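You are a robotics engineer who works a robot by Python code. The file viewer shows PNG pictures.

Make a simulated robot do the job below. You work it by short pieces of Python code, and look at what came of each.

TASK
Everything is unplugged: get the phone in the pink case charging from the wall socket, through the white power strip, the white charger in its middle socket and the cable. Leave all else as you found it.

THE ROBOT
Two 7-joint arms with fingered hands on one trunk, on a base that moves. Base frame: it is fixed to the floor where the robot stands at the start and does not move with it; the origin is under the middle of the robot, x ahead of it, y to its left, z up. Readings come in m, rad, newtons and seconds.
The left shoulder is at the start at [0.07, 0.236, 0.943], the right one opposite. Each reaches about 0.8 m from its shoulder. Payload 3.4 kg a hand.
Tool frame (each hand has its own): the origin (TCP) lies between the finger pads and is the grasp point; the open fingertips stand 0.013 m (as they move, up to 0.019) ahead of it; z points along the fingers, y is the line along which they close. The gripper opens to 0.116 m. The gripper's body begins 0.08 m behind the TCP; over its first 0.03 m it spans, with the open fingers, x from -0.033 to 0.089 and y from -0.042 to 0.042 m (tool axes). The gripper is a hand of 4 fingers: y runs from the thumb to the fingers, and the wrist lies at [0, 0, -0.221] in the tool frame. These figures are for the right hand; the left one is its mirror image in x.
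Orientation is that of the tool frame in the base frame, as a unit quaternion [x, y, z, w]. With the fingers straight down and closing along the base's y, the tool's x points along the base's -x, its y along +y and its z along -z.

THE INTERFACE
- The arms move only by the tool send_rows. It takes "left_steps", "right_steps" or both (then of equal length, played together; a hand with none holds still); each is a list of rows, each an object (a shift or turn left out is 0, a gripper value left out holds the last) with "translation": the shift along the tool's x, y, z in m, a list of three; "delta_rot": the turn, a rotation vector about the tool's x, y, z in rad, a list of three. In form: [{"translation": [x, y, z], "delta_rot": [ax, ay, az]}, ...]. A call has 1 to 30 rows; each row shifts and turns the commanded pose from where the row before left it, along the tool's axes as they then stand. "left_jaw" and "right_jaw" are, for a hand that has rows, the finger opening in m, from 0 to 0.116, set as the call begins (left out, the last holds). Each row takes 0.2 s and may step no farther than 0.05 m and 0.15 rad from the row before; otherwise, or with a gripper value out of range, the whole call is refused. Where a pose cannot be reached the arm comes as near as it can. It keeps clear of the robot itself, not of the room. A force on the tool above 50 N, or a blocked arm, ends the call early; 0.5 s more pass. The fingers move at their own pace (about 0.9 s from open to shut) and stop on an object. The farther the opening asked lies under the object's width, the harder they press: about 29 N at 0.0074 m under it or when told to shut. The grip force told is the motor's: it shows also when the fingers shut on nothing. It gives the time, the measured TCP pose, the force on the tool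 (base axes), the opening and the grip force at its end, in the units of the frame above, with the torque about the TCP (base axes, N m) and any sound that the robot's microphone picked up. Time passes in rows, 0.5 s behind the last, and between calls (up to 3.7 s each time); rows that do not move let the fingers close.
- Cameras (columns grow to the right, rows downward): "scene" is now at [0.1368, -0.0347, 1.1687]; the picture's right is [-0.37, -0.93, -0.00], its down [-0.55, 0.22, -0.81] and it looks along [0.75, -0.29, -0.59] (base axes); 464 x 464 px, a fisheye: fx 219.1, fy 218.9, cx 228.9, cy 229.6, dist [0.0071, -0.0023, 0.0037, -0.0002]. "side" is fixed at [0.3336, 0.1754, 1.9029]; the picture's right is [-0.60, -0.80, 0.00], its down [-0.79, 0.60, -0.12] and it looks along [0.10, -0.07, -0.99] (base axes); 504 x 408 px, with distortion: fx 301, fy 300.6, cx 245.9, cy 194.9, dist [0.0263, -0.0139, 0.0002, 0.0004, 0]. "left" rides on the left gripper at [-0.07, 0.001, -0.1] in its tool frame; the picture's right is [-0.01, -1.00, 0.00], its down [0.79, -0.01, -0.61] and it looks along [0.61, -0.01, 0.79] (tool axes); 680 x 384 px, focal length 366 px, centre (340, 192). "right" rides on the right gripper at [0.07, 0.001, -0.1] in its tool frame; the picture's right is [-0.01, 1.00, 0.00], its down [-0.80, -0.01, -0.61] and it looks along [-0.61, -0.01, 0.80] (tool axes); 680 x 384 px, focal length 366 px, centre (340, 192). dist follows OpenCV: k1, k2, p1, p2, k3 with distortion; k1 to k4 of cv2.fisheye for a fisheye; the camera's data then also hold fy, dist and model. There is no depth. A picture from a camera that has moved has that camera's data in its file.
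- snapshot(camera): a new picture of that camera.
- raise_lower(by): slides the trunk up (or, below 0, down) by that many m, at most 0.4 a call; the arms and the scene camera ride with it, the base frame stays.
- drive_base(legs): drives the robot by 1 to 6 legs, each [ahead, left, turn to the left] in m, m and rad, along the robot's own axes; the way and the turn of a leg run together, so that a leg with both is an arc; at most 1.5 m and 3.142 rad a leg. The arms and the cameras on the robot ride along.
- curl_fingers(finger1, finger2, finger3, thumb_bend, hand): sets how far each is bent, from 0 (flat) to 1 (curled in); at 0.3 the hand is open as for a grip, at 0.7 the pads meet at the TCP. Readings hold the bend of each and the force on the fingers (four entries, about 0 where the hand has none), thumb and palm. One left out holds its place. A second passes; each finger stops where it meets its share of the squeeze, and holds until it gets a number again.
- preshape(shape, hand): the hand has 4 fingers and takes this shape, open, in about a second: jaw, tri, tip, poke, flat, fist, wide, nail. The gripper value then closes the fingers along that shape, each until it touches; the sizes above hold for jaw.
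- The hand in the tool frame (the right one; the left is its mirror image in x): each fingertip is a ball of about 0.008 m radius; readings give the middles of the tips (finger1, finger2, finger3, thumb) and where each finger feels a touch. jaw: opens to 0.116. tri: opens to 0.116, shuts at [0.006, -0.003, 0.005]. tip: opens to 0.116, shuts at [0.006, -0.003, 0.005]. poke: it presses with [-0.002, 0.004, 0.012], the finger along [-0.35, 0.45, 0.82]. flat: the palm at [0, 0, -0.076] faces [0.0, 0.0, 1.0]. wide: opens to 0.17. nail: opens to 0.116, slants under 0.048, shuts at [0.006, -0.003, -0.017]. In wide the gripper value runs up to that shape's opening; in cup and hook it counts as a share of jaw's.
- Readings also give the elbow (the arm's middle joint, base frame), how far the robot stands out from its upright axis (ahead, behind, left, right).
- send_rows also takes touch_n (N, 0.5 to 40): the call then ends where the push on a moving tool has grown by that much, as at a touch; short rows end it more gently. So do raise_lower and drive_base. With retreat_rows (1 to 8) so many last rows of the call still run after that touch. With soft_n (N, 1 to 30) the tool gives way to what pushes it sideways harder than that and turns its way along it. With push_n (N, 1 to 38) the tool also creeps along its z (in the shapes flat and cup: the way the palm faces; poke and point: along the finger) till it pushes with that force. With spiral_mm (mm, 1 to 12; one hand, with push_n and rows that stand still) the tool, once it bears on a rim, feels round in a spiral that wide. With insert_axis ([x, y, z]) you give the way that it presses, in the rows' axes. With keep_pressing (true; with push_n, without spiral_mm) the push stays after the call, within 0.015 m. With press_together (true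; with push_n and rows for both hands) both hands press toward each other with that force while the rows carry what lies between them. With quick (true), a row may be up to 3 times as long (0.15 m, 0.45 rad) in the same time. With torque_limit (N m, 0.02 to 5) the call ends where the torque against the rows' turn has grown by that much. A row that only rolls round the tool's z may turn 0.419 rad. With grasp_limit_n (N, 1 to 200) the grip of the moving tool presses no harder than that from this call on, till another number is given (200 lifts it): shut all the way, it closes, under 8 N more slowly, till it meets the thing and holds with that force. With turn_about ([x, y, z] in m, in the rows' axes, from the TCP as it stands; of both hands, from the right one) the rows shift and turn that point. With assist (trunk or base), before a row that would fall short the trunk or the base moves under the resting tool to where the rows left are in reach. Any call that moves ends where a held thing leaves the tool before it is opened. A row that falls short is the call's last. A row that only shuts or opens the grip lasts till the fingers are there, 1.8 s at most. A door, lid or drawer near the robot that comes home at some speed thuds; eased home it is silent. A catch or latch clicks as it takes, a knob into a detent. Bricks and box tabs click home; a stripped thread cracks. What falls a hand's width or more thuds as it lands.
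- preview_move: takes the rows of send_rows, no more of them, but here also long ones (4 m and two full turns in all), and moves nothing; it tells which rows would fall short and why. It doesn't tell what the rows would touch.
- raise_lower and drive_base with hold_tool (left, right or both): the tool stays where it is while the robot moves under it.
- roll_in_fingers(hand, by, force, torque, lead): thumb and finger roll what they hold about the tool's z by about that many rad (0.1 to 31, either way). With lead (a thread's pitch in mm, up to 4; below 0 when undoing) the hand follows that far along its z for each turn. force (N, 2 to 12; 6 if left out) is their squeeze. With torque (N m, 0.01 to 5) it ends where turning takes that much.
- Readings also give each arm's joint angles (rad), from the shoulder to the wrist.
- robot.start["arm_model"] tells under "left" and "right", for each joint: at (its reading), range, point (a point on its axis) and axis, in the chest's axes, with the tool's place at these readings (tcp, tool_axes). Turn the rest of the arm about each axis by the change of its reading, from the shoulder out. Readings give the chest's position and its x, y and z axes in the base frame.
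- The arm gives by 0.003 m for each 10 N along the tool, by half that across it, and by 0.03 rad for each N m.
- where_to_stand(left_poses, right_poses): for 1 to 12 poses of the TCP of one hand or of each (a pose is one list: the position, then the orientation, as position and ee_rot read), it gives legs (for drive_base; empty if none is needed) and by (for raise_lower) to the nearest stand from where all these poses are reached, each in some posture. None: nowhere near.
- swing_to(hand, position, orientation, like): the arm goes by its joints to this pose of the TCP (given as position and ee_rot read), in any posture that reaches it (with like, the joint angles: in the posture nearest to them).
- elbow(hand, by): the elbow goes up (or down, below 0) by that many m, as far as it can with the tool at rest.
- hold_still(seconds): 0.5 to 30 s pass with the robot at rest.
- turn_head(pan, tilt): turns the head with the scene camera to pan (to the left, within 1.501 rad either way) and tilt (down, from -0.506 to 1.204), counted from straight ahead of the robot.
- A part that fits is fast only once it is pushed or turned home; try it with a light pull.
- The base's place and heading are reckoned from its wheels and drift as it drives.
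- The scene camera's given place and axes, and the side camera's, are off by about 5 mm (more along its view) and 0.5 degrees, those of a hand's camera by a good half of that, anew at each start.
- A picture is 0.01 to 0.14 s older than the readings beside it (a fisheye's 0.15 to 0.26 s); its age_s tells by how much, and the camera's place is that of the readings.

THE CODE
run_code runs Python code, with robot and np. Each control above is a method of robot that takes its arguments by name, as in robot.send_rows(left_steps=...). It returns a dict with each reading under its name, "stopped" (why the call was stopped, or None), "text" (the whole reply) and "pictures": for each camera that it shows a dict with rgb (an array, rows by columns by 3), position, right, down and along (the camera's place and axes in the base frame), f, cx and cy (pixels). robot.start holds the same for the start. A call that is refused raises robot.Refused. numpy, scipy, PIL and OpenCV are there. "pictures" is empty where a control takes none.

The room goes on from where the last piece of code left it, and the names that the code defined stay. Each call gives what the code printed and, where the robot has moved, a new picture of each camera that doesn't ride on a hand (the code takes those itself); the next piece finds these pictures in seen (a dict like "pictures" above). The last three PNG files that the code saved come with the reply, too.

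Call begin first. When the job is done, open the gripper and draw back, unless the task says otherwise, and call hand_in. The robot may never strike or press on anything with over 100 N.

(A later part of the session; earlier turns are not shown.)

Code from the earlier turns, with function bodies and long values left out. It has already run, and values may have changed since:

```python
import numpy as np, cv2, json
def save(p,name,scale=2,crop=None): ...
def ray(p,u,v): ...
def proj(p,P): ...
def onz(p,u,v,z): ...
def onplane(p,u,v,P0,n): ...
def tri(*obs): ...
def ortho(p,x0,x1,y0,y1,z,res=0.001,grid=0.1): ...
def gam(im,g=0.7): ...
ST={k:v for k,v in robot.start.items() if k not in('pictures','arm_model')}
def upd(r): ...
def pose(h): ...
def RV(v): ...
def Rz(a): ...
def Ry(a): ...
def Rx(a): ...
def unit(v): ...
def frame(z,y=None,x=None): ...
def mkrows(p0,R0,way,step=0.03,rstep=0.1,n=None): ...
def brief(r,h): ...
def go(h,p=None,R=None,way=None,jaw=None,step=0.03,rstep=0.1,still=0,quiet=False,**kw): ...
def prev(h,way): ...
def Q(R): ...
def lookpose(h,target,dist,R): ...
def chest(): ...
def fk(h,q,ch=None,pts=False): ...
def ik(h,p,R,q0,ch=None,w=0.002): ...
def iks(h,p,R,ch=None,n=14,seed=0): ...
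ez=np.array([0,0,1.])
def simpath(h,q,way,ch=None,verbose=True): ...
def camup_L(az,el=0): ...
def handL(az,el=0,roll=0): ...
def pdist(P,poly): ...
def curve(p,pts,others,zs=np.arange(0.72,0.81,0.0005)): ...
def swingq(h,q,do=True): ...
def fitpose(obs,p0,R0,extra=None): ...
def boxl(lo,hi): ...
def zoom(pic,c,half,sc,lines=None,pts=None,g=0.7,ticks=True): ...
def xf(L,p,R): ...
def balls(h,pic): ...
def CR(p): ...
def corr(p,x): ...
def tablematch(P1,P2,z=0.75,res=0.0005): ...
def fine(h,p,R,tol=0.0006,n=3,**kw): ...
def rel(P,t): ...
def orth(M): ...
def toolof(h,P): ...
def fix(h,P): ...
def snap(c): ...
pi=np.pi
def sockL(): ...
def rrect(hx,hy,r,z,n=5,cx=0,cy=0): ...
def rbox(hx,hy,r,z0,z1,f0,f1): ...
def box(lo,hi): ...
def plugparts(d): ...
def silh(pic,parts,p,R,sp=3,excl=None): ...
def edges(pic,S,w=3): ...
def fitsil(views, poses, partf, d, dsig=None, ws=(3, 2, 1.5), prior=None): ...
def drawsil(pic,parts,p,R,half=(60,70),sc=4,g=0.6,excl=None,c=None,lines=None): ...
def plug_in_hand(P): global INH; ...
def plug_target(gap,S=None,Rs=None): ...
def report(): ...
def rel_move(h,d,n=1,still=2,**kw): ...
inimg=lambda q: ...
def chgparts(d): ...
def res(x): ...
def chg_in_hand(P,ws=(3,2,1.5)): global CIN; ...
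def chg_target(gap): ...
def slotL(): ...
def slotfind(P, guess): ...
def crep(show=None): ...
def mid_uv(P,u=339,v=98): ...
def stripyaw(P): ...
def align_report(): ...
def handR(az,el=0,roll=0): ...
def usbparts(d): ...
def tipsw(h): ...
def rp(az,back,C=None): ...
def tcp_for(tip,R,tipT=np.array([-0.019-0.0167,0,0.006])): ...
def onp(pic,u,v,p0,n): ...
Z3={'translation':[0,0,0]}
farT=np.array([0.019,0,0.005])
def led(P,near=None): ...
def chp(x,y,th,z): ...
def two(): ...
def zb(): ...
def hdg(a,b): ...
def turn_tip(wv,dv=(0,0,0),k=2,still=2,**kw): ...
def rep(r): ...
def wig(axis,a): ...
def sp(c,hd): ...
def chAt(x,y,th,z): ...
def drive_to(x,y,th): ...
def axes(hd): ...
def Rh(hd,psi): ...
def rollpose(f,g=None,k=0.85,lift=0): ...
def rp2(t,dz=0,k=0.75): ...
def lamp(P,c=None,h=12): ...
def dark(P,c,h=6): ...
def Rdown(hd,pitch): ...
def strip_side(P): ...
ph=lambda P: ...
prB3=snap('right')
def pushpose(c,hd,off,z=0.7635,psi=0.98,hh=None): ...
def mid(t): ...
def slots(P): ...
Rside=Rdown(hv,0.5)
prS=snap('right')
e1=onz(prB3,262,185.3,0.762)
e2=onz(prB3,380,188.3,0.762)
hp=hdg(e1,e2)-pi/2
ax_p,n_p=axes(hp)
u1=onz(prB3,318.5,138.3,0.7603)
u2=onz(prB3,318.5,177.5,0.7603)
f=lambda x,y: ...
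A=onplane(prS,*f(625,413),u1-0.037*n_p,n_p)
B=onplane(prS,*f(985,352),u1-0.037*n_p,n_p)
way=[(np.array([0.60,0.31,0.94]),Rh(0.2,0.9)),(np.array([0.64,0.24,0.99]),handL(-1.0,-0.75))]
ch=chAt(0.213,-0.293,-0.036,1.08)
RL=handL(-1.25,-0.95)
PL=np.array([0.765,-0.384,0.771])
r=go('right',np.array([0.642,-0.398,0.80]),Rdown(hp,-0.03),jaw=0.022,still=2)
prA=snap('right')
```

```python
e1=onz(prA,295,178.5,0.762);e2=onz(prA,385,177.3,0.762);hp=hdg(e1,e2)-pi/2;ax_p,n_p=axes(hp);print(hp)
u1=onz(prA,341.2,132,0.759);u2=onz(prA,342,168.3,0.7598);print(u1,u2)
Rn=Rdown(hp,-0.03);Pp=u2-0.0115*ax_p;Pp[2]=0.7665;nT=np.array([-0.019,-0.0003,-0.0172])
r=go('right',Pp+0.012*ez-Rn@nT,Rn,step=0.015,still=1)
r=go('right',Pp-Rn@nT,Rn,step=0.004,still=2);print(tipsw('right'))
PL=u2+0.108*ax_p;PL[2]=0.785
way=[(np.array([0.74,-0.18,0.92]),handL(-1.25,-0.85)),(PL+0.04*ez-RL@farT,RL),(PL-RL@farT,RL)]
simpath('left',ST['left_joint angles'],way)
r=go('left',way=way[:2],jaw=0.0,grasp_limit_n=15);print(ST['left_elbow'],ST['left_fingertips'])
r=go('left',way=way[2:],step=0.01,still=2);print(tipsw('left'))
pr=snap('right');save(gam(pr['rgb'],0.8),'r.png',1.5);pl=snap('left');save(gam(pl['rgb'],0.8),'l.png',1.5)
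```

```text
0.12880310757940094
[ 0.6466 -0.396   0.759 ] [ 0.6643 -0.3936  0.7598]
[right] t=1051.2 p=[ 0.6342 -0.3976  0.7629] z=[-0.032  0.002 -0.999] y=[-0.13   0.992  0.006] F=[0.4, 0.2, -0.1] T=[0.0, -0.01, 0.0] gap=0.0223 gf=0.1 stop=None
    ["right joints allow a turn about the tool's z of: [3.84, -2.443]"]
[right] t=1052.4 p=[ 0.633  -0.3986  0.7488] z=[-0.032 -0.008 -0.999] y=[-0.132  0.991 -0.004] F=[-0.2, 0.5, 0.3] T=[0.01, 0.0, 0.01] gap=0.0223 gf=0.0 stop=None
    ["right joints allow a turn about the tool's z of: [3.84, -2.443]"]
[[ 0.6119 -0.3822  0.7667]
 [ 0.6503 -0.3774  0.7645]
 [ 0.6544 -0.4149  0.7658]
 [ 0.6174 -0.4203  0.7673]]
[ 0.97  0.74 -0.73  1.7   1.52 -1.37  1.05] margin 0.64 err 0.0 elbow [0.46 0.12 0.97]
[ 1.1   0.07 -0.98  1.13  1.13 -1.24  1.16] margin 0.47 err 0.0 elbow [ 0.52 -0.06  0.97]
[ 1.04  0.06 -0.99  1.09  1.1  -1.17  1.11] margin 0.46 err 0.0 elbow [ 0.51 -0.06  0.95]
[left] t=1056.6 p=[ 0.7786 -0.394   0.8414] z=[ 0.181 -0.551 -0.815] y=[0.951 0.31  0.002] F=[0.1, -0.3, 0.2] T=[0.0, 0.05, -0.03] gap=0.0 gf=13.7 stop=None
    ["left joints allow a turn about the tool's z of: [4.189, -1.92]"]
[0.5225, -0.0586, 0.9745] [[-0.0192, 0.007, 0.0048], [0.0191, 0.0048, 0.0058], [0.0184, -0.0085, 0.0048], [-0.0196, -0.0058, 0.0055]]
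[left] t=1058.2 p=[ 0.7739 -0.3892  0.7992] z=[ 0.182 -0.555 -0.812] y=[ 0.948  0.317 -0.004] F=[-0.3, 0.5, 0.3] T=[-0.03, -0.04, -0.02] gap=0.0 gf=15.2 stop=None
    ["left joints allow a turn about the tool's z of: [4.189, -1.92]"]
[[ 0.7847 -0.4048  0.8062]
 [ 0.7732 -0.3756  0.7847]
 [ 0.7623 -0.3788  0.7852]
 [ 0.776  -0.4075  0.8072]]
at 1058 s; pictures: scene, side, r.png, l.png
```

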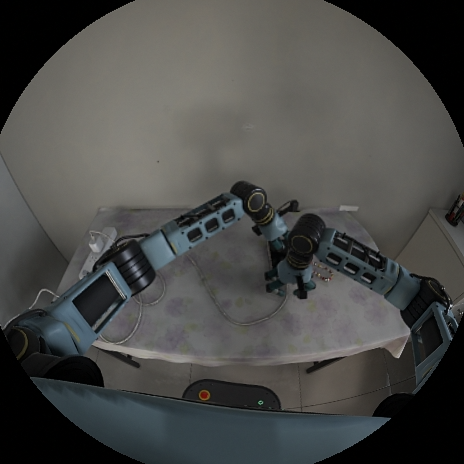

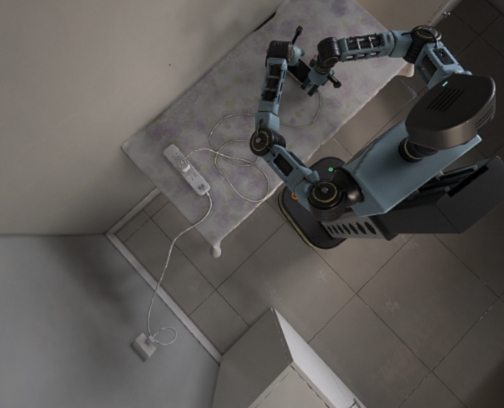

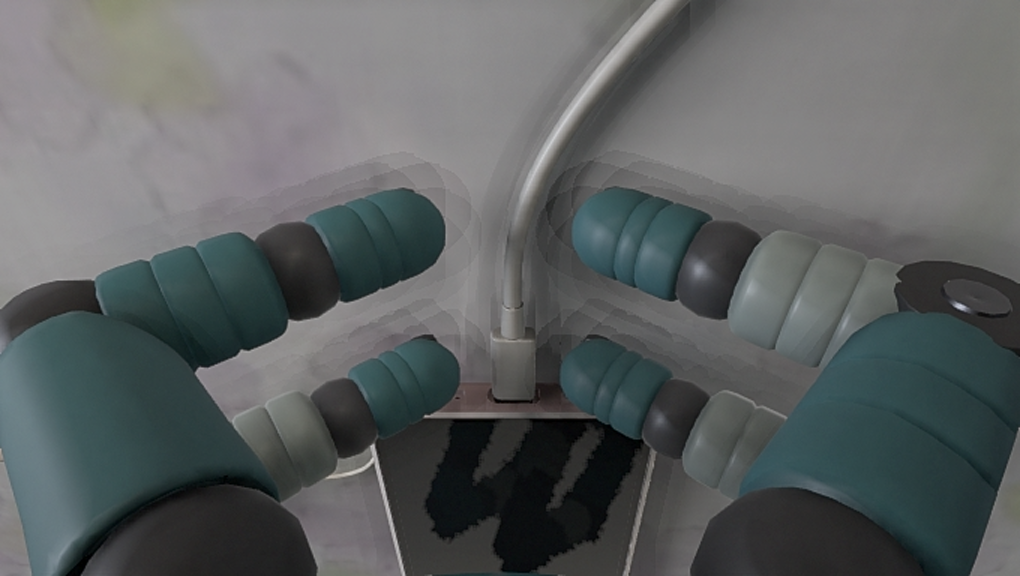

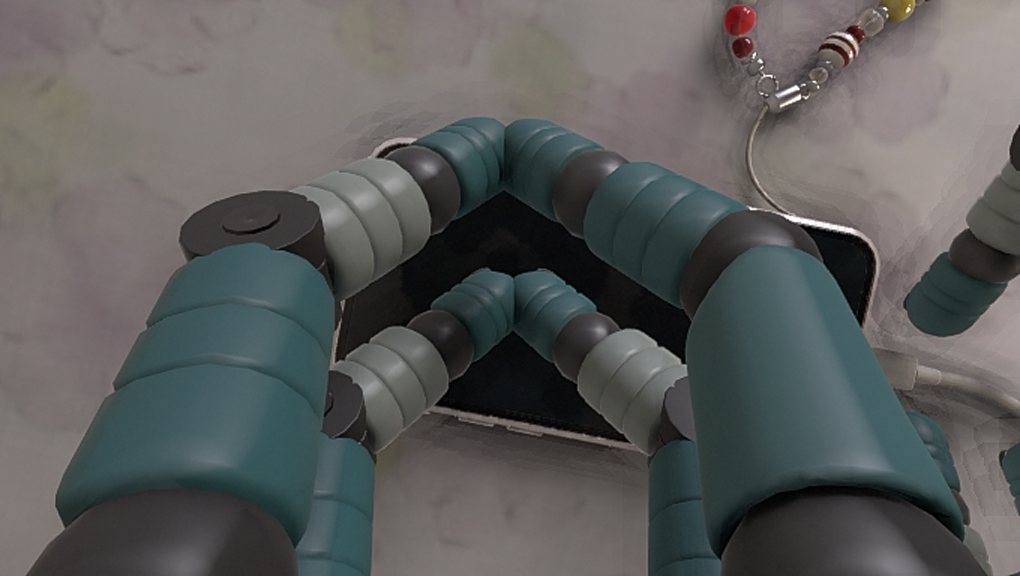

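```python
r=rel_move('right',[0,0,-0.008],7,1,touch_n=2.5);print(tipsw('right')[1:3])
p,R=pose('right');pgo=Pp-Rn@nT;pgo[2]=p[2]+0.0008
r=go('right',pgo,Rn,still=1)
r=rel_move('left',[0,0,-0.02],12,1,touch_n=2.5);print(tipsw('left')[1:3])
for i in range(3):
    r=rel_move('left',[0,0,-0.0018],1,2)
    if ST['left_mean force'][2]>8.5:break
print(ST['left_mean force'])
pr0=snap('right')
r=upd(robot.send_rows(right_steps=[Z3]*7,right_jaw=0.0,grasp_limit_n=8));brief(r,'right')
print(ST['right_mean force'],ST['right_finger forces'],ST.get('right_touch'),tipsw('right')[1:3],ST['left_force'])
pr1=snap('right');pl=snap('left')
save(np.hstack([zoom(pr0,(340,250),(60,55),5),zoom(pr1,(340,250),(60,55),5)]),'r.png',1);save(gam(pl['rgb'],0.7),'l.png',1.5)
```

```text
[right] t=1060.4 p=[ 0.6315 -0.3984  0.7426] z=[-0.032 -0.008 -0.999] y=[-0.132  0.991 -0.004] F=[0.4, -0.3, 0.1] T=[0.0, -0.01, 0.02] gap=0.0223 gf=0.0 stop=stopped in row 8 (right hand): the force on the tool changed by as much as was asked; the commanded pose now lies on the row's line, as far along as the tool got
    ["right joints allow a turn about the tool's z of: [3.84, -2.443]", "stopped in row 8 (right hand): the force on the tool changed by as much as was asked; the commanded pose now lies on the row's line, as far along as the tool got"]
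[[ 0.6488 -0.3772  0.7583]
 [ 0.6529 -0.4147  0.7596]]
[right] t=1061.2 p=[ 0.6336 -0.3977  0.7444] z=[-0.032 -0.008 -0.999] y=[-0.132  0.991 -0.004] F=[-0.4, 0.5, 0.0] T=[-0.04, 0.03, 0.01] gap=0.0223 gf=0.0 stop=None
    ["right joints allow a turn about the tool's z of: [3.84, -2.443]"]
[left] t=1063.6 p=[ 0.7739 -0.3897  0.7866] z=[ 0.185 -0.555 -0.811] y=[ 0.948  0.319 -0.002] F=[-0.9, 0.9, 0.1] T=[0.01, 0.02, 0.0] gap=0.0 gf=14.4 stop=stopped in row 10 (left hand): the force on the tool changed by as much as was asked; the commanded pose now lies on the row's line, as far along as the tool got
    ["left joints allow a turn about the tool's z of: [4.189, -2.094]", "stopped in row 10 (left hand): the force on the tool changed by as much as was asked; the commanded pose now lies on the row's line, as far along as the tool got"]
[[ 0.7732 -0.3761  0.7721]
 [ 0.7623 -0.3793  0.7725]]
[left] t=1064.3 p=[ 0.7737 -0.3894  0.7861] z=[ 0.184 -0.555 -0.811] y=[ 0.949  0.317 -0.001] F=[-0.1, -0.6, 3.4] T=[0.0, 0.01, 0.01] gap=0.0 gf=15.5 stop=None
    ["left joints allow a turn about the tool's z of: [4.189, -2.094]"]
[left] t=1065.0 p=[ 0.7736 -0.3896  0.7862] z=[ 0.184 -0.555 -0.811] y=[ 0.949  0.317 -0.001] F=[-0.2, 0.2, 8.1] T=[0.09, 0.05, -0.03] gap=0.0 gf=14.7 stop=None
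    ["left joints allow a turn about the tool's z of: [4.014, -2.094]"]
[left] t=1065.7 p=[ 0.7726 -0.3889  0.7858] z=[ 0.184 -0.555 -0.811] y=[ 0.949  0.317 -0.001] F=[0.2, 0.1, 12.4] T=[0.13, 0.1, 0.03] gap=0.0 gf=14.8 stop=None
    ["left joints allow a turn about the tool's z of: [4.014, -2.094]"]
[0.15, 0.19, 12.75]
[right] t=1068.1 p=[ 0.6339 -0.3979  0.7455] z=[-0.028 -0.008 -1.   ] y=[-0.13   0.992 -0.004] F=[0.9, 0.2, 2.8] T=[0.02, -0.03, -0.02] gap=0.0 gf=5.0 stop=None
    ["right joints allow a turn about the tool's z of: [3.84, -2.443]"]
[-0.24, -0.09, 1.26] [0.0, 5.9, 5.7, 0.0, 0.0, 0.0] [None, [-0.0163, 0.004, -0.0109], [-0.018, -0.0045, -0.0115], None] [[ 0.6525 -0.3876  0.7617]
 [ 0.6543 -0.4039  0.7624]] [1.2, -0.3, 12.1]
at 1068 s; pictures: scene, side, r.png, l.png
```

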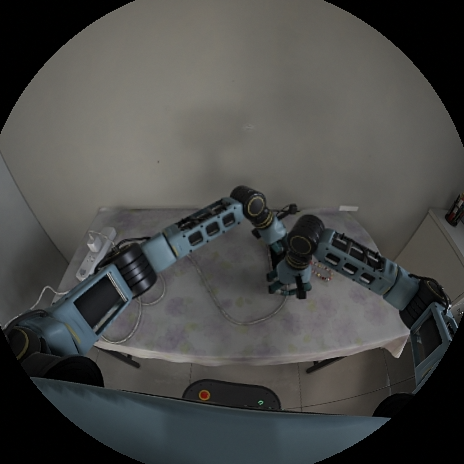

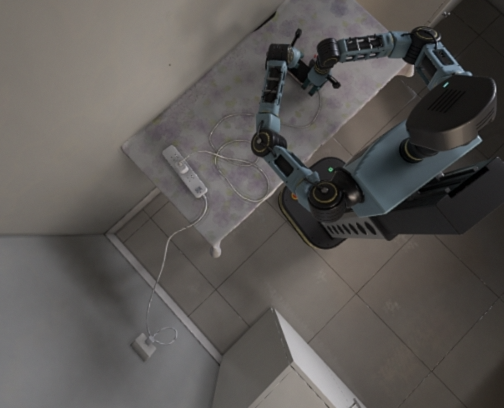

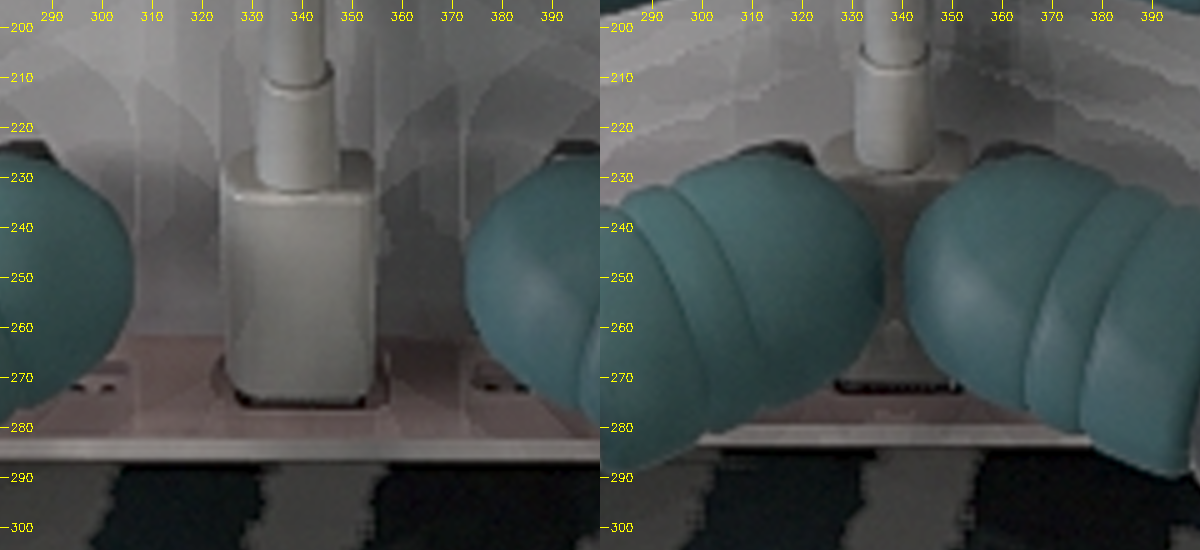

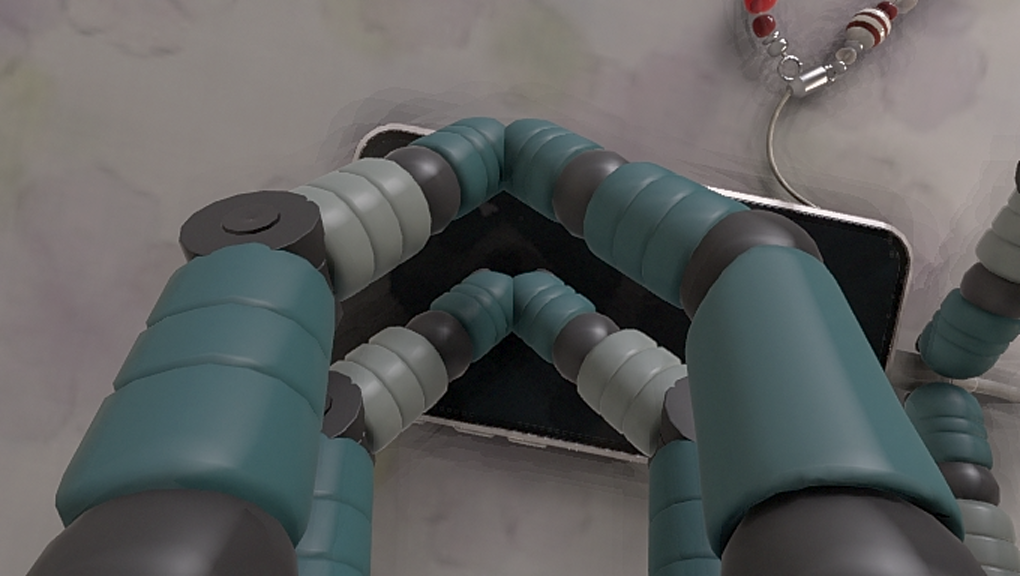

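```python
p1=pose('right')[0].copy();ims=[]
for i in range(4):
    r=rel_move('right',0.0018*ax_p+(0.0006*ez if ST['right_mean force'][2]>0.6 else 0),1,2)
    f=-np.array(ST['right_force'])@ax_p
    print('moved',((pose('right')[0]-p1)@ax_p).round(4),'push',round(f,1),ST['right_mean force'],ST['right_finger forces'],ST['left_force'],r.get('heard'))
    ims.append(zoom(snap('right'),(340,250),(50,50),3))
    if f>7 or r['stopped'] or (pose('right')[0]-p1)@ax_p>0.003:break
save(np.hstack([zoom(pr1,(340,250),(50,50),3)]+ims),'r.png',1)
```

```text
[right] t=1069.3 p=[ 0.6344 -0.398   0.7458] z=[-0.028 -0.008 -1.   ] y=[-0.132  0.991 -0.004] F=[-2.4, -0.8, 1.7] T=[0.01, -0.07, 0.0] gap=0.0 gf=7.5 stop=None
    ["right joints allow a turn about the tool's z of: [3.84, -2.443]"]
moved 0.0003 push 2.5 [-3.0, -0.32, 2.12] [0.0, 7.8, 7.5, 0.0, 0.0, 0.1] [2.1, 0.5, 12.1] None
[right] t=1070.0 p=[ 0.6363 -0.3968  0.7458] z=[-0.032 -0.008 -0.999] y=[-0.13   0.992 -0.004] F=[-6.1, -0.1, 2.3] T=[0.03, -0.12, -0.01] gap=0.0 gf=8.1 stop=None
    ["right joints allow a turn about the tool's z of: [3.84, -2.443]"]
moved 0.0024 push 6.1 [-5.12, -0.42, 2.68] [0.1, 9.4, 8.8, 0.0, 0.1, 0.0] [2.9, 0.0, 12.1] None
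[right] t=1070.7 p=[ 0.6372 -0.3971  0.7465] z=[-0.03  -0.008 -1.   ] y=[-0.13   0.992 -0.004] F=[-4.9, -2.7, 2.9] T=[-0.03, -0.1, -0.05] gap=0.0 gf=7.6 stop=None
    ["right joints allow a turn about the tool's z of: [3.84, -2.443]"]
moved 0.0032 push 5.2 [-5.1, -1.29, 2.75] [0.1, 8.3, 9.3, 0.0, 0.0, 0.0] [2.6, 1.0, 11.2] None
at 1071 s; pictures: scene, side, r.png
```

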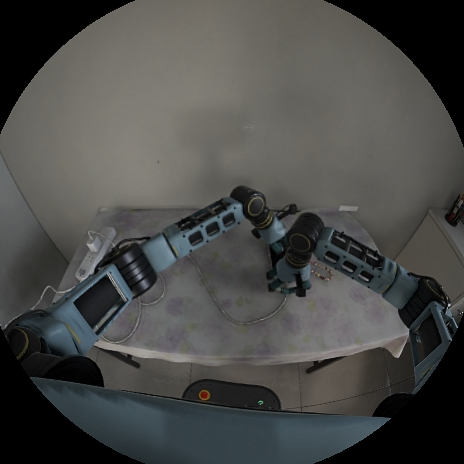

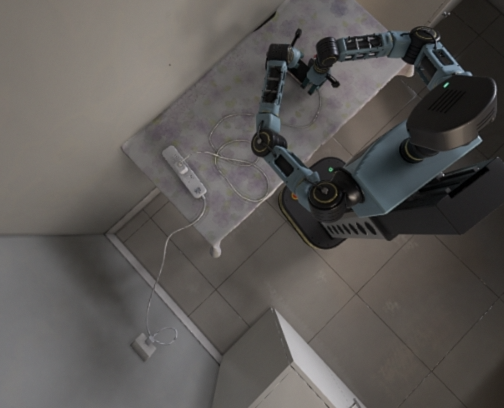

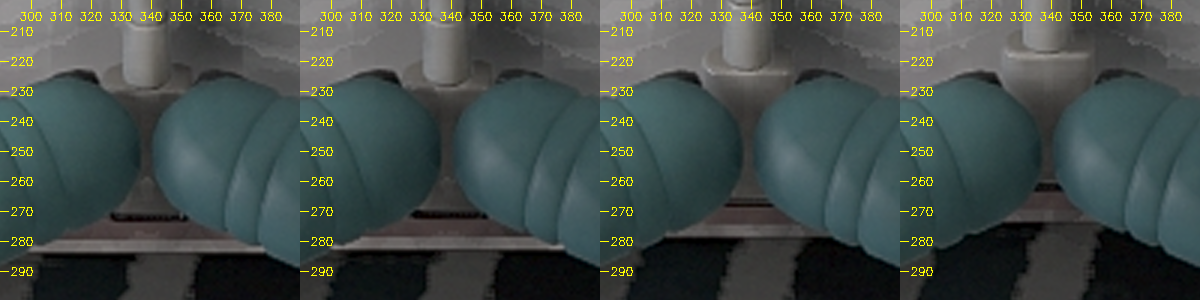

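```python
ims=[]
r=rel_move('right',-0.0016*ax_p+0.0004*n_p+0.0008*ez,1,2);print(ST['right_mean force'],ST['right_finger forces'],ST.get('right_touch'))
ims.append(zoom(snap('right'),(340,245),(50,50),3))
for i in range(3):
    if ST['right_mean force'][2]<0.5:break
    r=rel_move('right',0.001*ez,1,2);print(ST['right_mean force'],ST['right_finger forces'],ST.get('right_touch'))
    ims.append(zoom(snap('right'),(340,245),(50,50),3))
save(np.hstack(ims),'r.png',1)
```

```text
[right] t=1071.4 p=[ 0.6367 -0.3969  0.7467] z=[-0.03  -0.008 -1.   ] y=[-0.13   0.992 -0.004] F=[1.0, -1.5, 0.9] T=[0.02, -0.02, -0.05] gap=0.0 gf=7.8 stop=None
    ["right joints allow a turn about the tool's z of: [3.84, -2.443]"]
[-0.69, -1.77, 1.14] [0.0, 7.2, 8.8, 0.1, 0.0, 0.1] [None, [-0.0213, 0.0053, -0.0093], [-0.0222, -0.005, -0.0085], None]
[right] t=1072.1 p=[ 0.6365 -0.3966  0.7484] z=[-0.032 -0.008 -0.999] y=[-0.13   0.992 -0.004] F=[0.0, -1.4, -1.1] T=[0.01, 0.03, -0.01] gap=0.0 gf=8.1 stop=None
    ["right joints allow a turn about the tool's z of: [3.84, -2.443]"]
[0.18, -0.8, -0.52] [0.0, 6.7, 6.9, 0.0, 0.1, 0.0] [None, [-0.0196, 0.0056, -0.0088], [-0.0219, -0.005, -0.009], None]
at 1072 s; pictures: scene, side, r.png
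```

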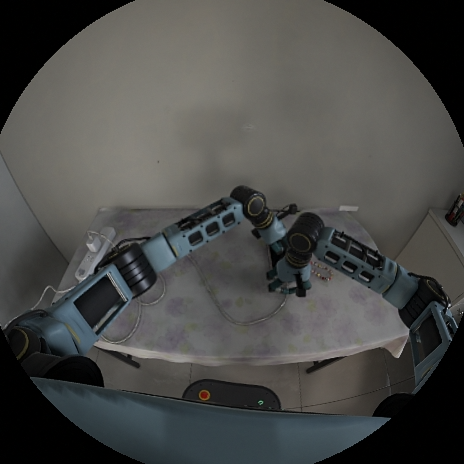

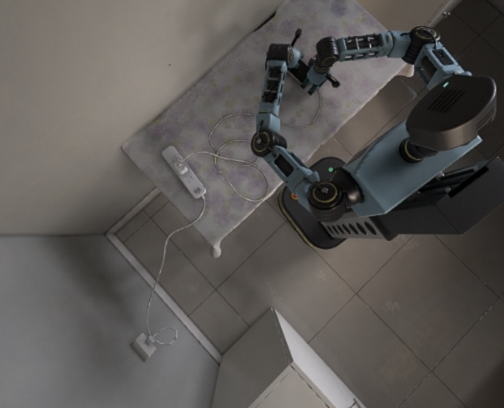

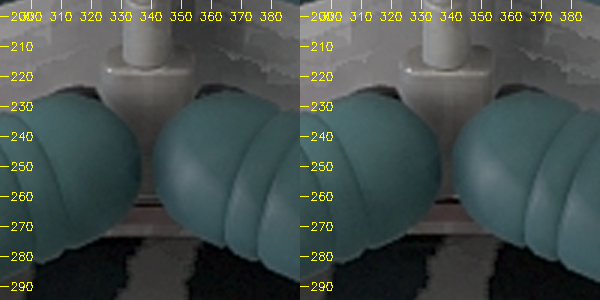

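```python
ims=[zoom(snap('right'),(340,245),(45,45),4)];p1=pose('right')[0].copy()
for i in range(2):
    r=rel_move('right',-0.0016*ax_p+0.0003*n_p,1,2);f=np.array(ST['right_mean force'])@ax_p
    print('pull',round(f,1),((pose('right')[0]-p1)@ax_p).round(4),ST['right_mean force'],ST['right_finger forces'],r.get('heard'))
    if f>2.5:break
ims.append(zoom(snap('right'),(340,245),(45,45),4))
for i in range(4):
    r=rel_move('right',0.002*ax_p,1,2);f=-np.array(ST['right_mean force'])@ax_p
    print('push',round(f,1),((pose('right')[0]-p1)@ax_p).round(4),ST['right_mean force'],ST['right_finger forces'],r.get('heard'))
    if f>4.5:break
ims.append(zoom(snap('right'),(340,245),(45,45),4))
save(np.hstack(ims),'r.png',1)
```

```text
[right] t=1072.8 p=[ 0.6363 -0.3963  0.7484] z=[-0.03  -0.008 -1.   ] y=[-0.13   0.992 -0.004] F=[2.4, -0.9, 0.0] T=[0.03, -0.01, -0.03] gap=0.0 gf=8.1 stop=None
    ["right joints allow a turn about the tool's z of: [3.84, -2.443]"]
pull 1.3 -0.0017 [1.45, -1.35, 0.09] [0.0, 6.6, 7.9, 0.0, 0.0, 0.0] None
[right] t=1074.1 p=[ 0.634  -0.3974  0.7487] z=[-0.03  -0.008 -1.   ] y=[-0.132  0.991 -0.004] F=[0.0, -0.1, 0.4] T=[0.01, -0.02, 0.0] gap=0.0 gf=8.1 stop=None
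    ["right joints allow a turn about the tool's z of: [3.84, -2.443]"]
pull 0.6 -0.0041 [0.61, -0.01, 0.69] [0.0, 0.0, 0.0, 0.1, 0.0, 0.1] None
[right] t=1075.1 p=[ 0.6359 -0.397   0.7499] z=[-0.03  -0.008 -1.   ] y=[-0.13   0.992 -0.004] F=[-0.8, 0.5, 1.5] T=[0.02, -0.01, 0.01] gap=0.0 gf=8.0 stop=None
    ["right joints allow a turn about the tool's z of: [3.84, -2.443]"]
push 0.1 -0.0022 [-0.16, 0.16, 0.71] [0.1, 0.0, 0.0, 0.1, 0.0, 0.1] None
[right] t=1075.7 p=[ 0.6378 -0.3956  0.7496] z=[-0.03  -0.008 -1.   ] y=[-0.13   0.992 -0.004] F=[-0.3, 0.2, 0.9] T=[0.0, -0.03, -0.02] gap=0.0 gf=8.2 stop=None
    ["right joints allow a turn about the tool's z of: [3.84, -2.443]"]
push 0.5 -0.0001 [-0.47, -0.34, 0.45] [0.1, 0.1, 0.0, 0.0, 0.1, 0.0] None
[right] t=1076.6 p=[ 0.6404 -0.3959  0.7489] z=[-0.03  -0.008 -1.   ] y=[-0.13   0.992 -0.004] F=[-1.5, 0.6, 1.0] T=[0.0, -0.01, -0.04] gap=0.0 gf=7.9 stop=None
    ["right joints allow a turn about the tool's z of: [3.84, -2.443]"]
push 0.1 0.0024 [-0.12, 0.04, 0.77] [0.0, 0.0, 0.0, 0.0, 0.0, 0.1] None
[right] t=1077.3 p=[ 0.642  -0.3967  0.7494] z=[-0.03  -0.008 -1.   ] y=[-0.132  0.991 -0.004] F=[-0.1, 0.9, 0.3] T=[0.0, -0.04, -0.01] gap=0.0 gf=7.9 stop=None
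    ["right joints allow a turn about the tool's z of: [3.84, -2.443]"]
push -0.3 0.0039 [0.26, 0.05, 0.18] [0.1, 0.0, 0.0, 0.0, 0.1, 0.1] None
at 1077 s; pictures: scene, side, r.png
```

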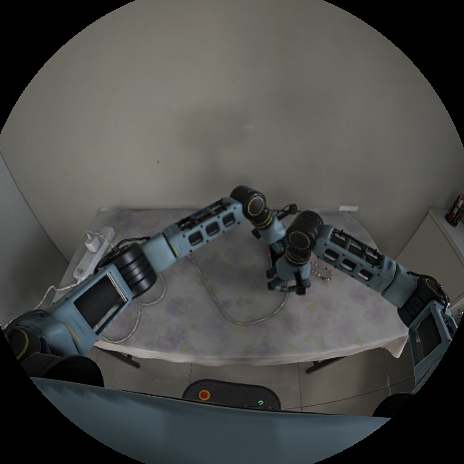

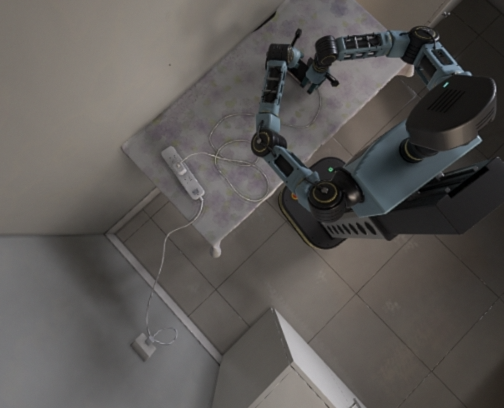

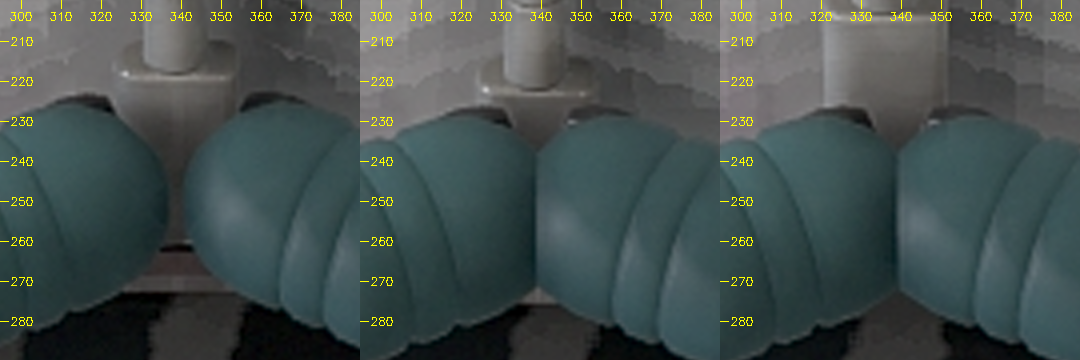

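```python
r=rel_move('right',[0,0,0.012],3,0)
r=go('right',np.array([0.6438,-0.3967,0.7994]),Rdown(0.122,-0.03),jaw=0.03,still=3)
prA2=snap('right')
save(np.hstack([zoom(prA,(341,145),(35,45),8),zoom(prA2,(341,145),(35,45),8)]),'r.png',1)
print(ST['left_mean force'])
P=snap('side');save(zoom(P,(195,190),(50,55),8),'s.png',1)
```

```text
[right] t=1078.3 p=[ 0.6426 -0.3959  0.7607] z=[-0.03  -0.008 -1.   ] y=[-0.13   0.992 -0.004] F=[0.2, -0.1, -0.1] T=[0.01, 0.01, 0.01] gap=0.0 gf=7.9 stop=None
    ["right joints allow a turn about the tool's z of: [3.84, -2.443]"]
[right] t=1079.3 p=[ 0.6439 -0.3964  0.7999] z=[-0.032 -0.008 -0.999] y=[-0.12   0.993 -0.004] F=[0.3, 0.4, 0.4] T=[0.0, 0.0, 0.02] gap=0.0293 gf=0.1 stop=None
    ["right joints allow a turn about the tool's z of: [3.665, -2.443]"]
[-0.03, 0.37, 12.6]
at 1079 s; pictures: scene, side, r.png, s.png
```

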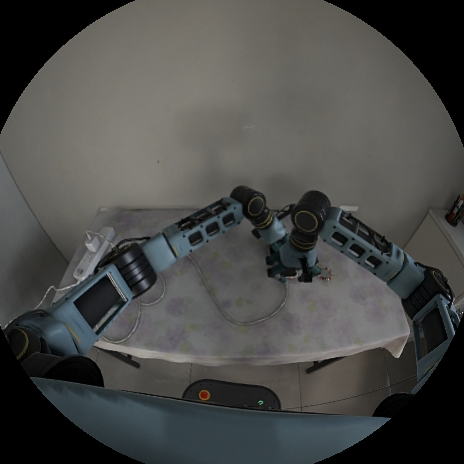

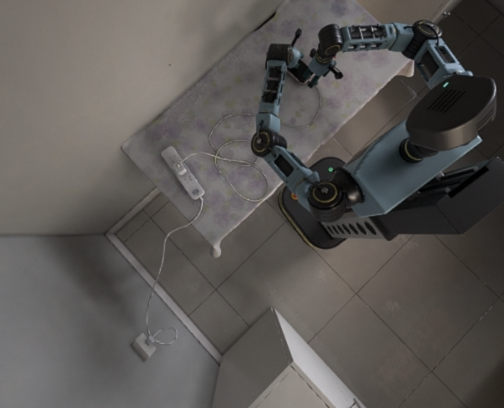

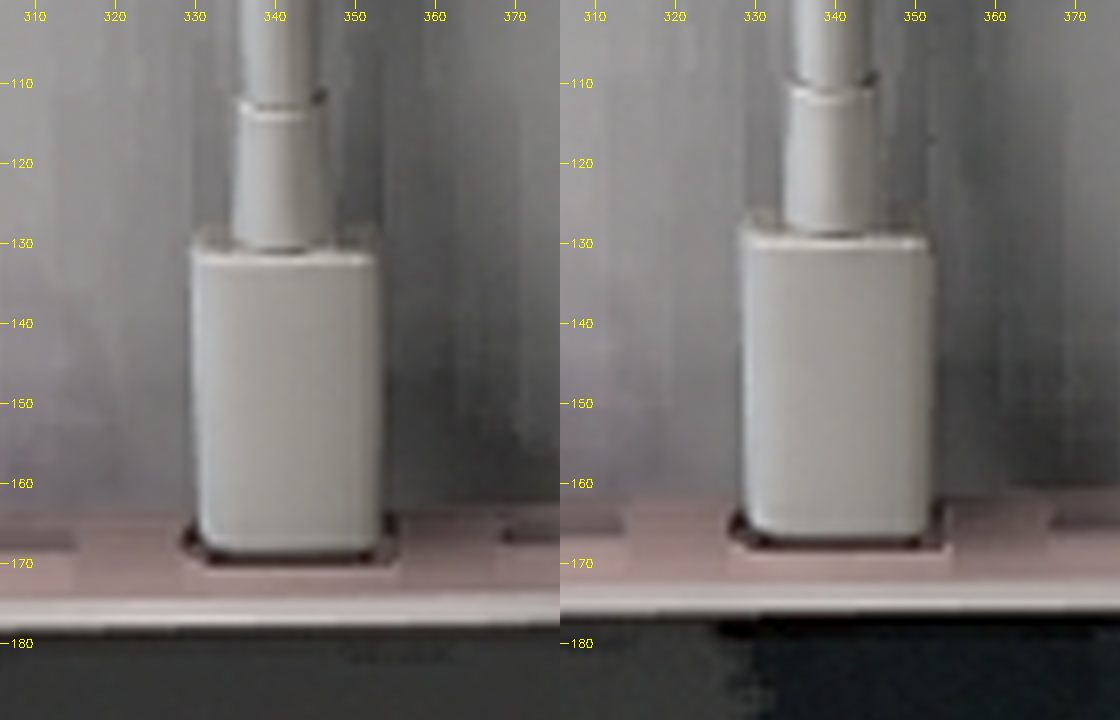

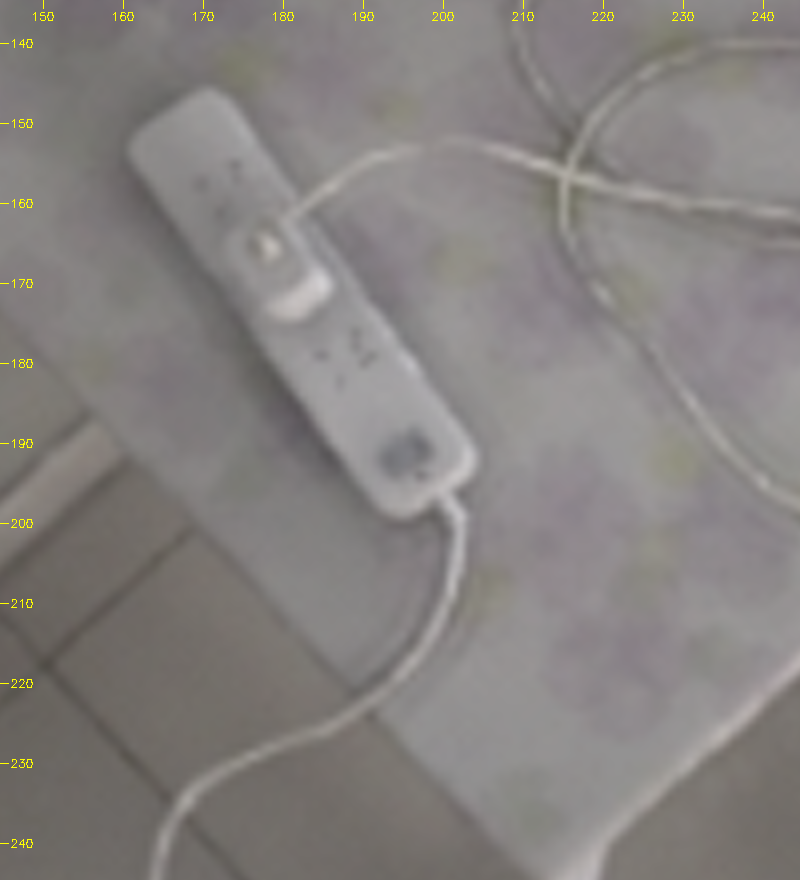

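```python
u1=onz(prA2,340,130,0.759);u2=onz(prA2,340.7,166.3,0.7598);print(u1,u2)
Pp=u1-0.0068*ax_p;Pp[2]=0.7616
pg=Pp-Rn@nT;print(pg)
r=go('right',pg+0.015*ez,Rn,jaw=0.02,step=0.015,still=2)
r=go('right',pg,Rn,step=0.003,still=3);print(ST['right_mean force'],tipsw('right')[1:3],ST['left_mean force'])
pr0=snap('right');save(zoom(pr0,(340,250),(70,70),6),'r.png',1)
```

```text
[ 0.647  -0.3962  0.759 ] [ 0.6645 -0.3939  0.7598]
[ 0.6208 -0.3993  0.745 ]
[right] t=1080.9 p=[ 0.6201 -0.3992  0.7591] z=[-0.03   0.002 -1.   ] y=[-0.13   0.992  0.006] F=[-0.4, 0.8, 0.1] T=[0.02, 0.0, -0.01] gap=0.0201 gf=0.1 stop=None
    ["right joints allow a turn about the tool's z of: [3.665, -2.443]"]
[right] t=1083.0 p=[ 0.6207 -0.3986  0.7449] z=[-0.034 -0.004 -0.999] y=[-0.13   0.992  0.   ] F=[0.1, 0.0, 0.3] T=[0.04, -0.02, -0.01] gap=0.0201 gf=0.0 stop=None
    ["right joints allow a turn about the tool's z of: [3.84, -2.443]"]
[-0.2, 0.2, 0.32] [[ 0.6376 -0.3785  0.7626]
 [ 0.6425 -0.414   0.7628]] [-0.23, 0.49, 12.9]
at 1083 s; pictures: scene, side, r.png
```

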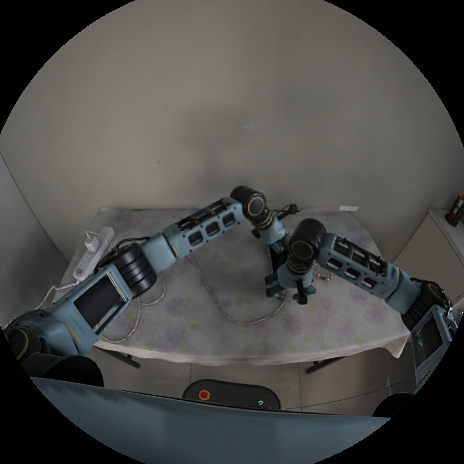

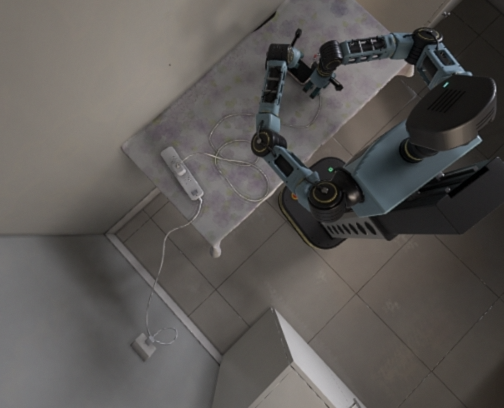

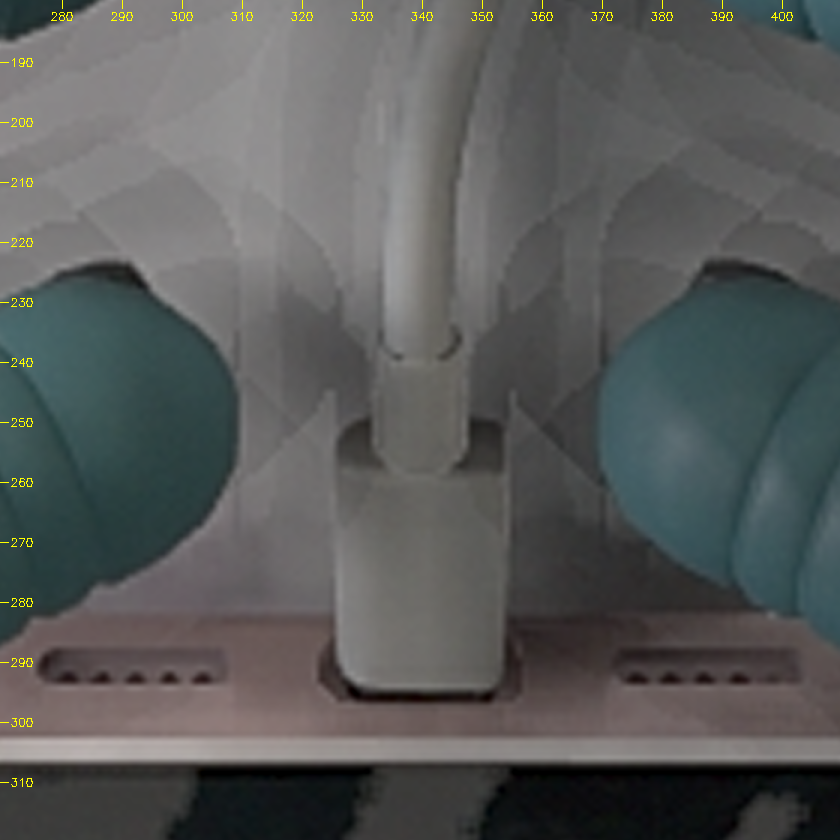

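```python
r=rel_move('right',[0,0,-0.002],1,2);print(ST['right_mean force'],tipsw('right')[1:3])
r=upd(robot.send_rows(right_steps=[Z3]*6,right_jaw=0.0,grasp_limit_n=10));brief(r,'right')
print(ST['right_mean force'],ST['right_finger forces'],ST.get('right_touch'),tipsw('right')[1:3])
ims=[zoom(snap('right'),(340,265),(40,50),3.5)]
p1=pose('right')[0].copy()
for i in range(5):
    r=rel_move('right',0.002*ax_p+(0.0005*ez if ST['right_mean force'][2]>2 else 0),1,2)
    f=-np.array(ST['right_force'])@ax_p
    print('moved',((pose('right')[0]-p1)@ax_p).round(4),'push',round(f,1),ST['right_mean force'],ST['right_finger forces'],ST['left_force'],r.get('heard'))
    ims.append(zoom(snap('right'),(340,265),(40,50),3.5))
    if f>10 or r['stopped'] or (pose('right')[0]-p1)@ax_p>0.006:break
save(np.hstack(ims),'r.png',1)
```

```text
[right] t=1084.0 p=[ 0.6215 -0.3994  0.7427] z=[-0.034 -0.004 -0.999] y=[-0.13   0.992  0.   ] F=[-0.6, -0.6, 0.3] T=[0.01, -0.03, -0.02] gap=0.0201 gf=0.0 stop=None
    ["right joints allow a turn about the tool's z of: [3.84, -2.443]"]
[-0.13, 0.12, -0.18] [[ 0.6384 -0.3793  0.7604]
 [ 0.6433 -0.4148  0.7606]]
[right] t=1086.4 p=[ 0.6209 -0.4002  0.7429] z=[-0.032 -0.004 -0.999] y=[-0.128  0.992  0.   ] F=[-0.8, 0.5, 0.7] T=[0.03, 0.02, -0.04] gap=0.0001 gf=4.4 stop=None
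    ["right joints allow a turn about the tool's z of: [3.84, -2.443]"]
[-0.37, 0.2, 1.42] [0.0, 5.0, 5.3, 0.0, 0.0, 0.0] [None, [-0.0205, 0.0006, -0.0112], [-0.0207, -0.0028, -0.0105], None] [[ 0.64   -0.3926  0.7604]
 [ 0.6413 -0.4048  0.7607]]
[right] t=1087.5 p=[ 0.6203 -0.3992  0.7439] z=[-0.034 -0.004 -0.999] y=[-0.128  0.992  0.   ] F=[-4.7, -0.7, 3.0] T=[0.03, -0.05, -0.01] gap=0.0001 gf=10.1 stop=None
    ["right joints allow a turn about the tool's z of: [3.84, -2.443]"]
moved -0.0013 push 4.8 [-5.05, -1.43, 2.68] [0.0, 7.0, 8.0, 0.0, 0.0, 0.0] [1.5, 0.3, 11.4] None
[right] t=1088.2 p=[ 0.6225 -0.3985  0.7433] z=[-0.034 -0.006 -0.999] y=[-0.128  0.992 -0.002] F=[-8.4, -1.6, 2.1] T=[-0.01, -0.07, -0.02] gap=0.0001 gf=10.5 stop=None
    ["right joints allow a turn about the tool's z of: [3.84, -2.443]"]
moved 0.0009 push 8.5 [-8.18, -1.37, 1.78] [0.0, 7.8, 8.6, 0.0, 0.1, 0.0] [3.7, 0.8, 10.8] None
[right] t=1088.9 p=[ 0.6241 -0.3985  0.7446] z=[-0.034 -0.004 -0.999] y=[-0.13   0.992  0.   ] F=[-5.1, -0.5, 0.7] T=[-0.02, -0.08, -0.06] gap=0.0001 gf=10.4 stop=None
    ["right joints allow a turn about the tool's z of: [3.84, -2.443]"]
moved 0.0025 push 5.1 [-6.08, -0.81, 0.23] [0.1, 7.8, 8.4, 0.0, 0.1, 0.0] [1.0, 1.2, 11.0] None
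[right] t=1089.8 p=[ 0.6268 -0.3995  0.7446] z=[-0.034 -0.004 -0.999] y=[-0.13   0.992  0.   ] F=[-5.9, -0.7, 0.3] T=[0.0, -0.09, -0.01] gap=0.0001 gf=10.9 stop=None
    ["right joints allow a turn about the tool's z of: [3.84, -2.443]"]
moved 0.0051 push 5.9 [-5.78, -0.98, 1.15] [0.0, 8.4, 9.0, 0.0, 0.0, 0.0] [3.0, 0.3, 10.6] None
at 1090 s; pictures: scene, side, r.png
```

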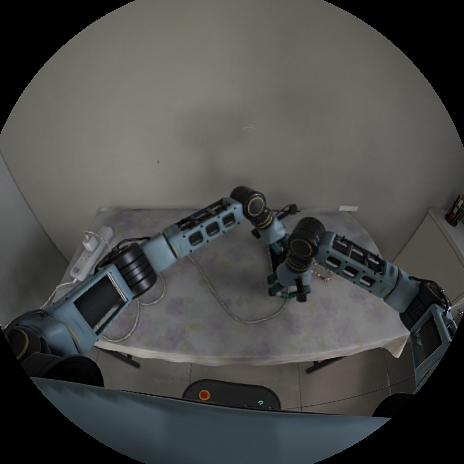

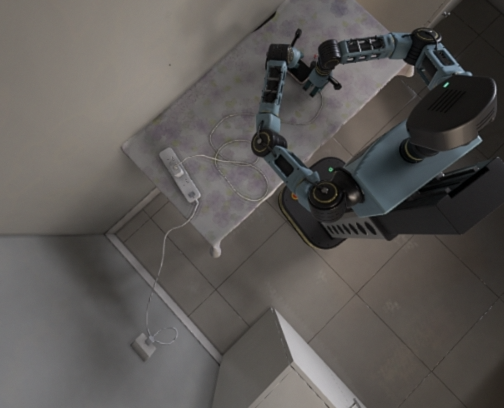

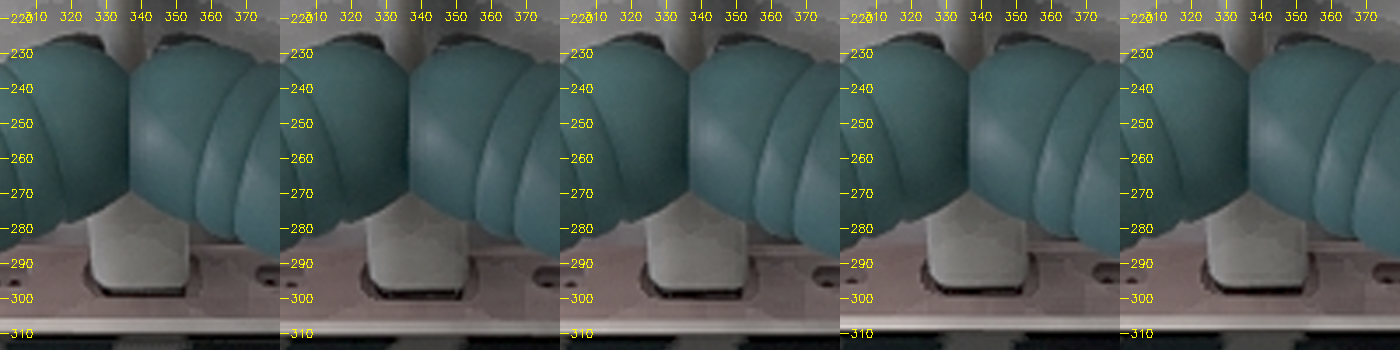

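```python
ims=[zoom(snap('right'),(340,285),(35,35),4)];p1=pose('right')[0].copy()
for i in range(5):
    F=np.array(ST['right_mean force'])
    r=rel_move('right',-(0.0022 if i==0 else 0.0012)*ax_p+np.clip(F@n_p*0.00015,-0.0004,0.0004)*n_p+np.clip(F[2]*0.0003,-0.0004,0.0004)*ez,1,3)
    f=np.array(ST['right_mean force'])@ax_p
    print('pull',round(f,1),((pose('right')[0]-p1)@ax_p).round(4),ST['right_mean force'],ST['right_finger forces'],ST['left_force'],r.get('heard'))
    ims.append(zoom(snap('right'),(340,285),(35,35),4))
    if f>2.8 or r['stopped'] or (pose('right')[0]-p1)@ax_p<-0.0035:break
save(np.hstack(ims),'r.png',1)
```

```text
[right] t=1092.0 p=[ 0.6265 -0.3972  0.7429] z=[-0.034 -0.004 -0.999] y=[-0.13   0.992  0.   ] F=[-0.2, 0.1, -0.4] T=[0.01, 0.03, -0.02] gap=0.0001 gf=4.4 stop=None
    ["right joints allow a turn about the tool's z of: [3.84, -2.443]"]
pull -0.4 -0.0004 [-0.46, 0.37, 0.17] [0.0, 4.6, 4.7, 0.1, 0.1, 0.0] [0.6, -0.1, 9.2] None
[right] t=1093.2 p=[ 0.626  -0.3994  0.7453] z=[-0.034 -0.004 -0.999] y=[-0.128  0.992  0.   ] F=[3.2, 0.3, 0.1] T=[0.0, -0.01, 0.01] gap=0.0001 gf=10.4 stop=None
    ["right joints allow a turn about the tool's z of: [3.84, -2.443]"]
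pull 2.9 -0.0012 [2.81, 1.23, 0.44] [0.0, 7.9, 7.2, 0.0, 0.0, 0.1] [-1.5, -0.1, 9.3] None
at 1093 s; pictures: scene, side, r.png
```

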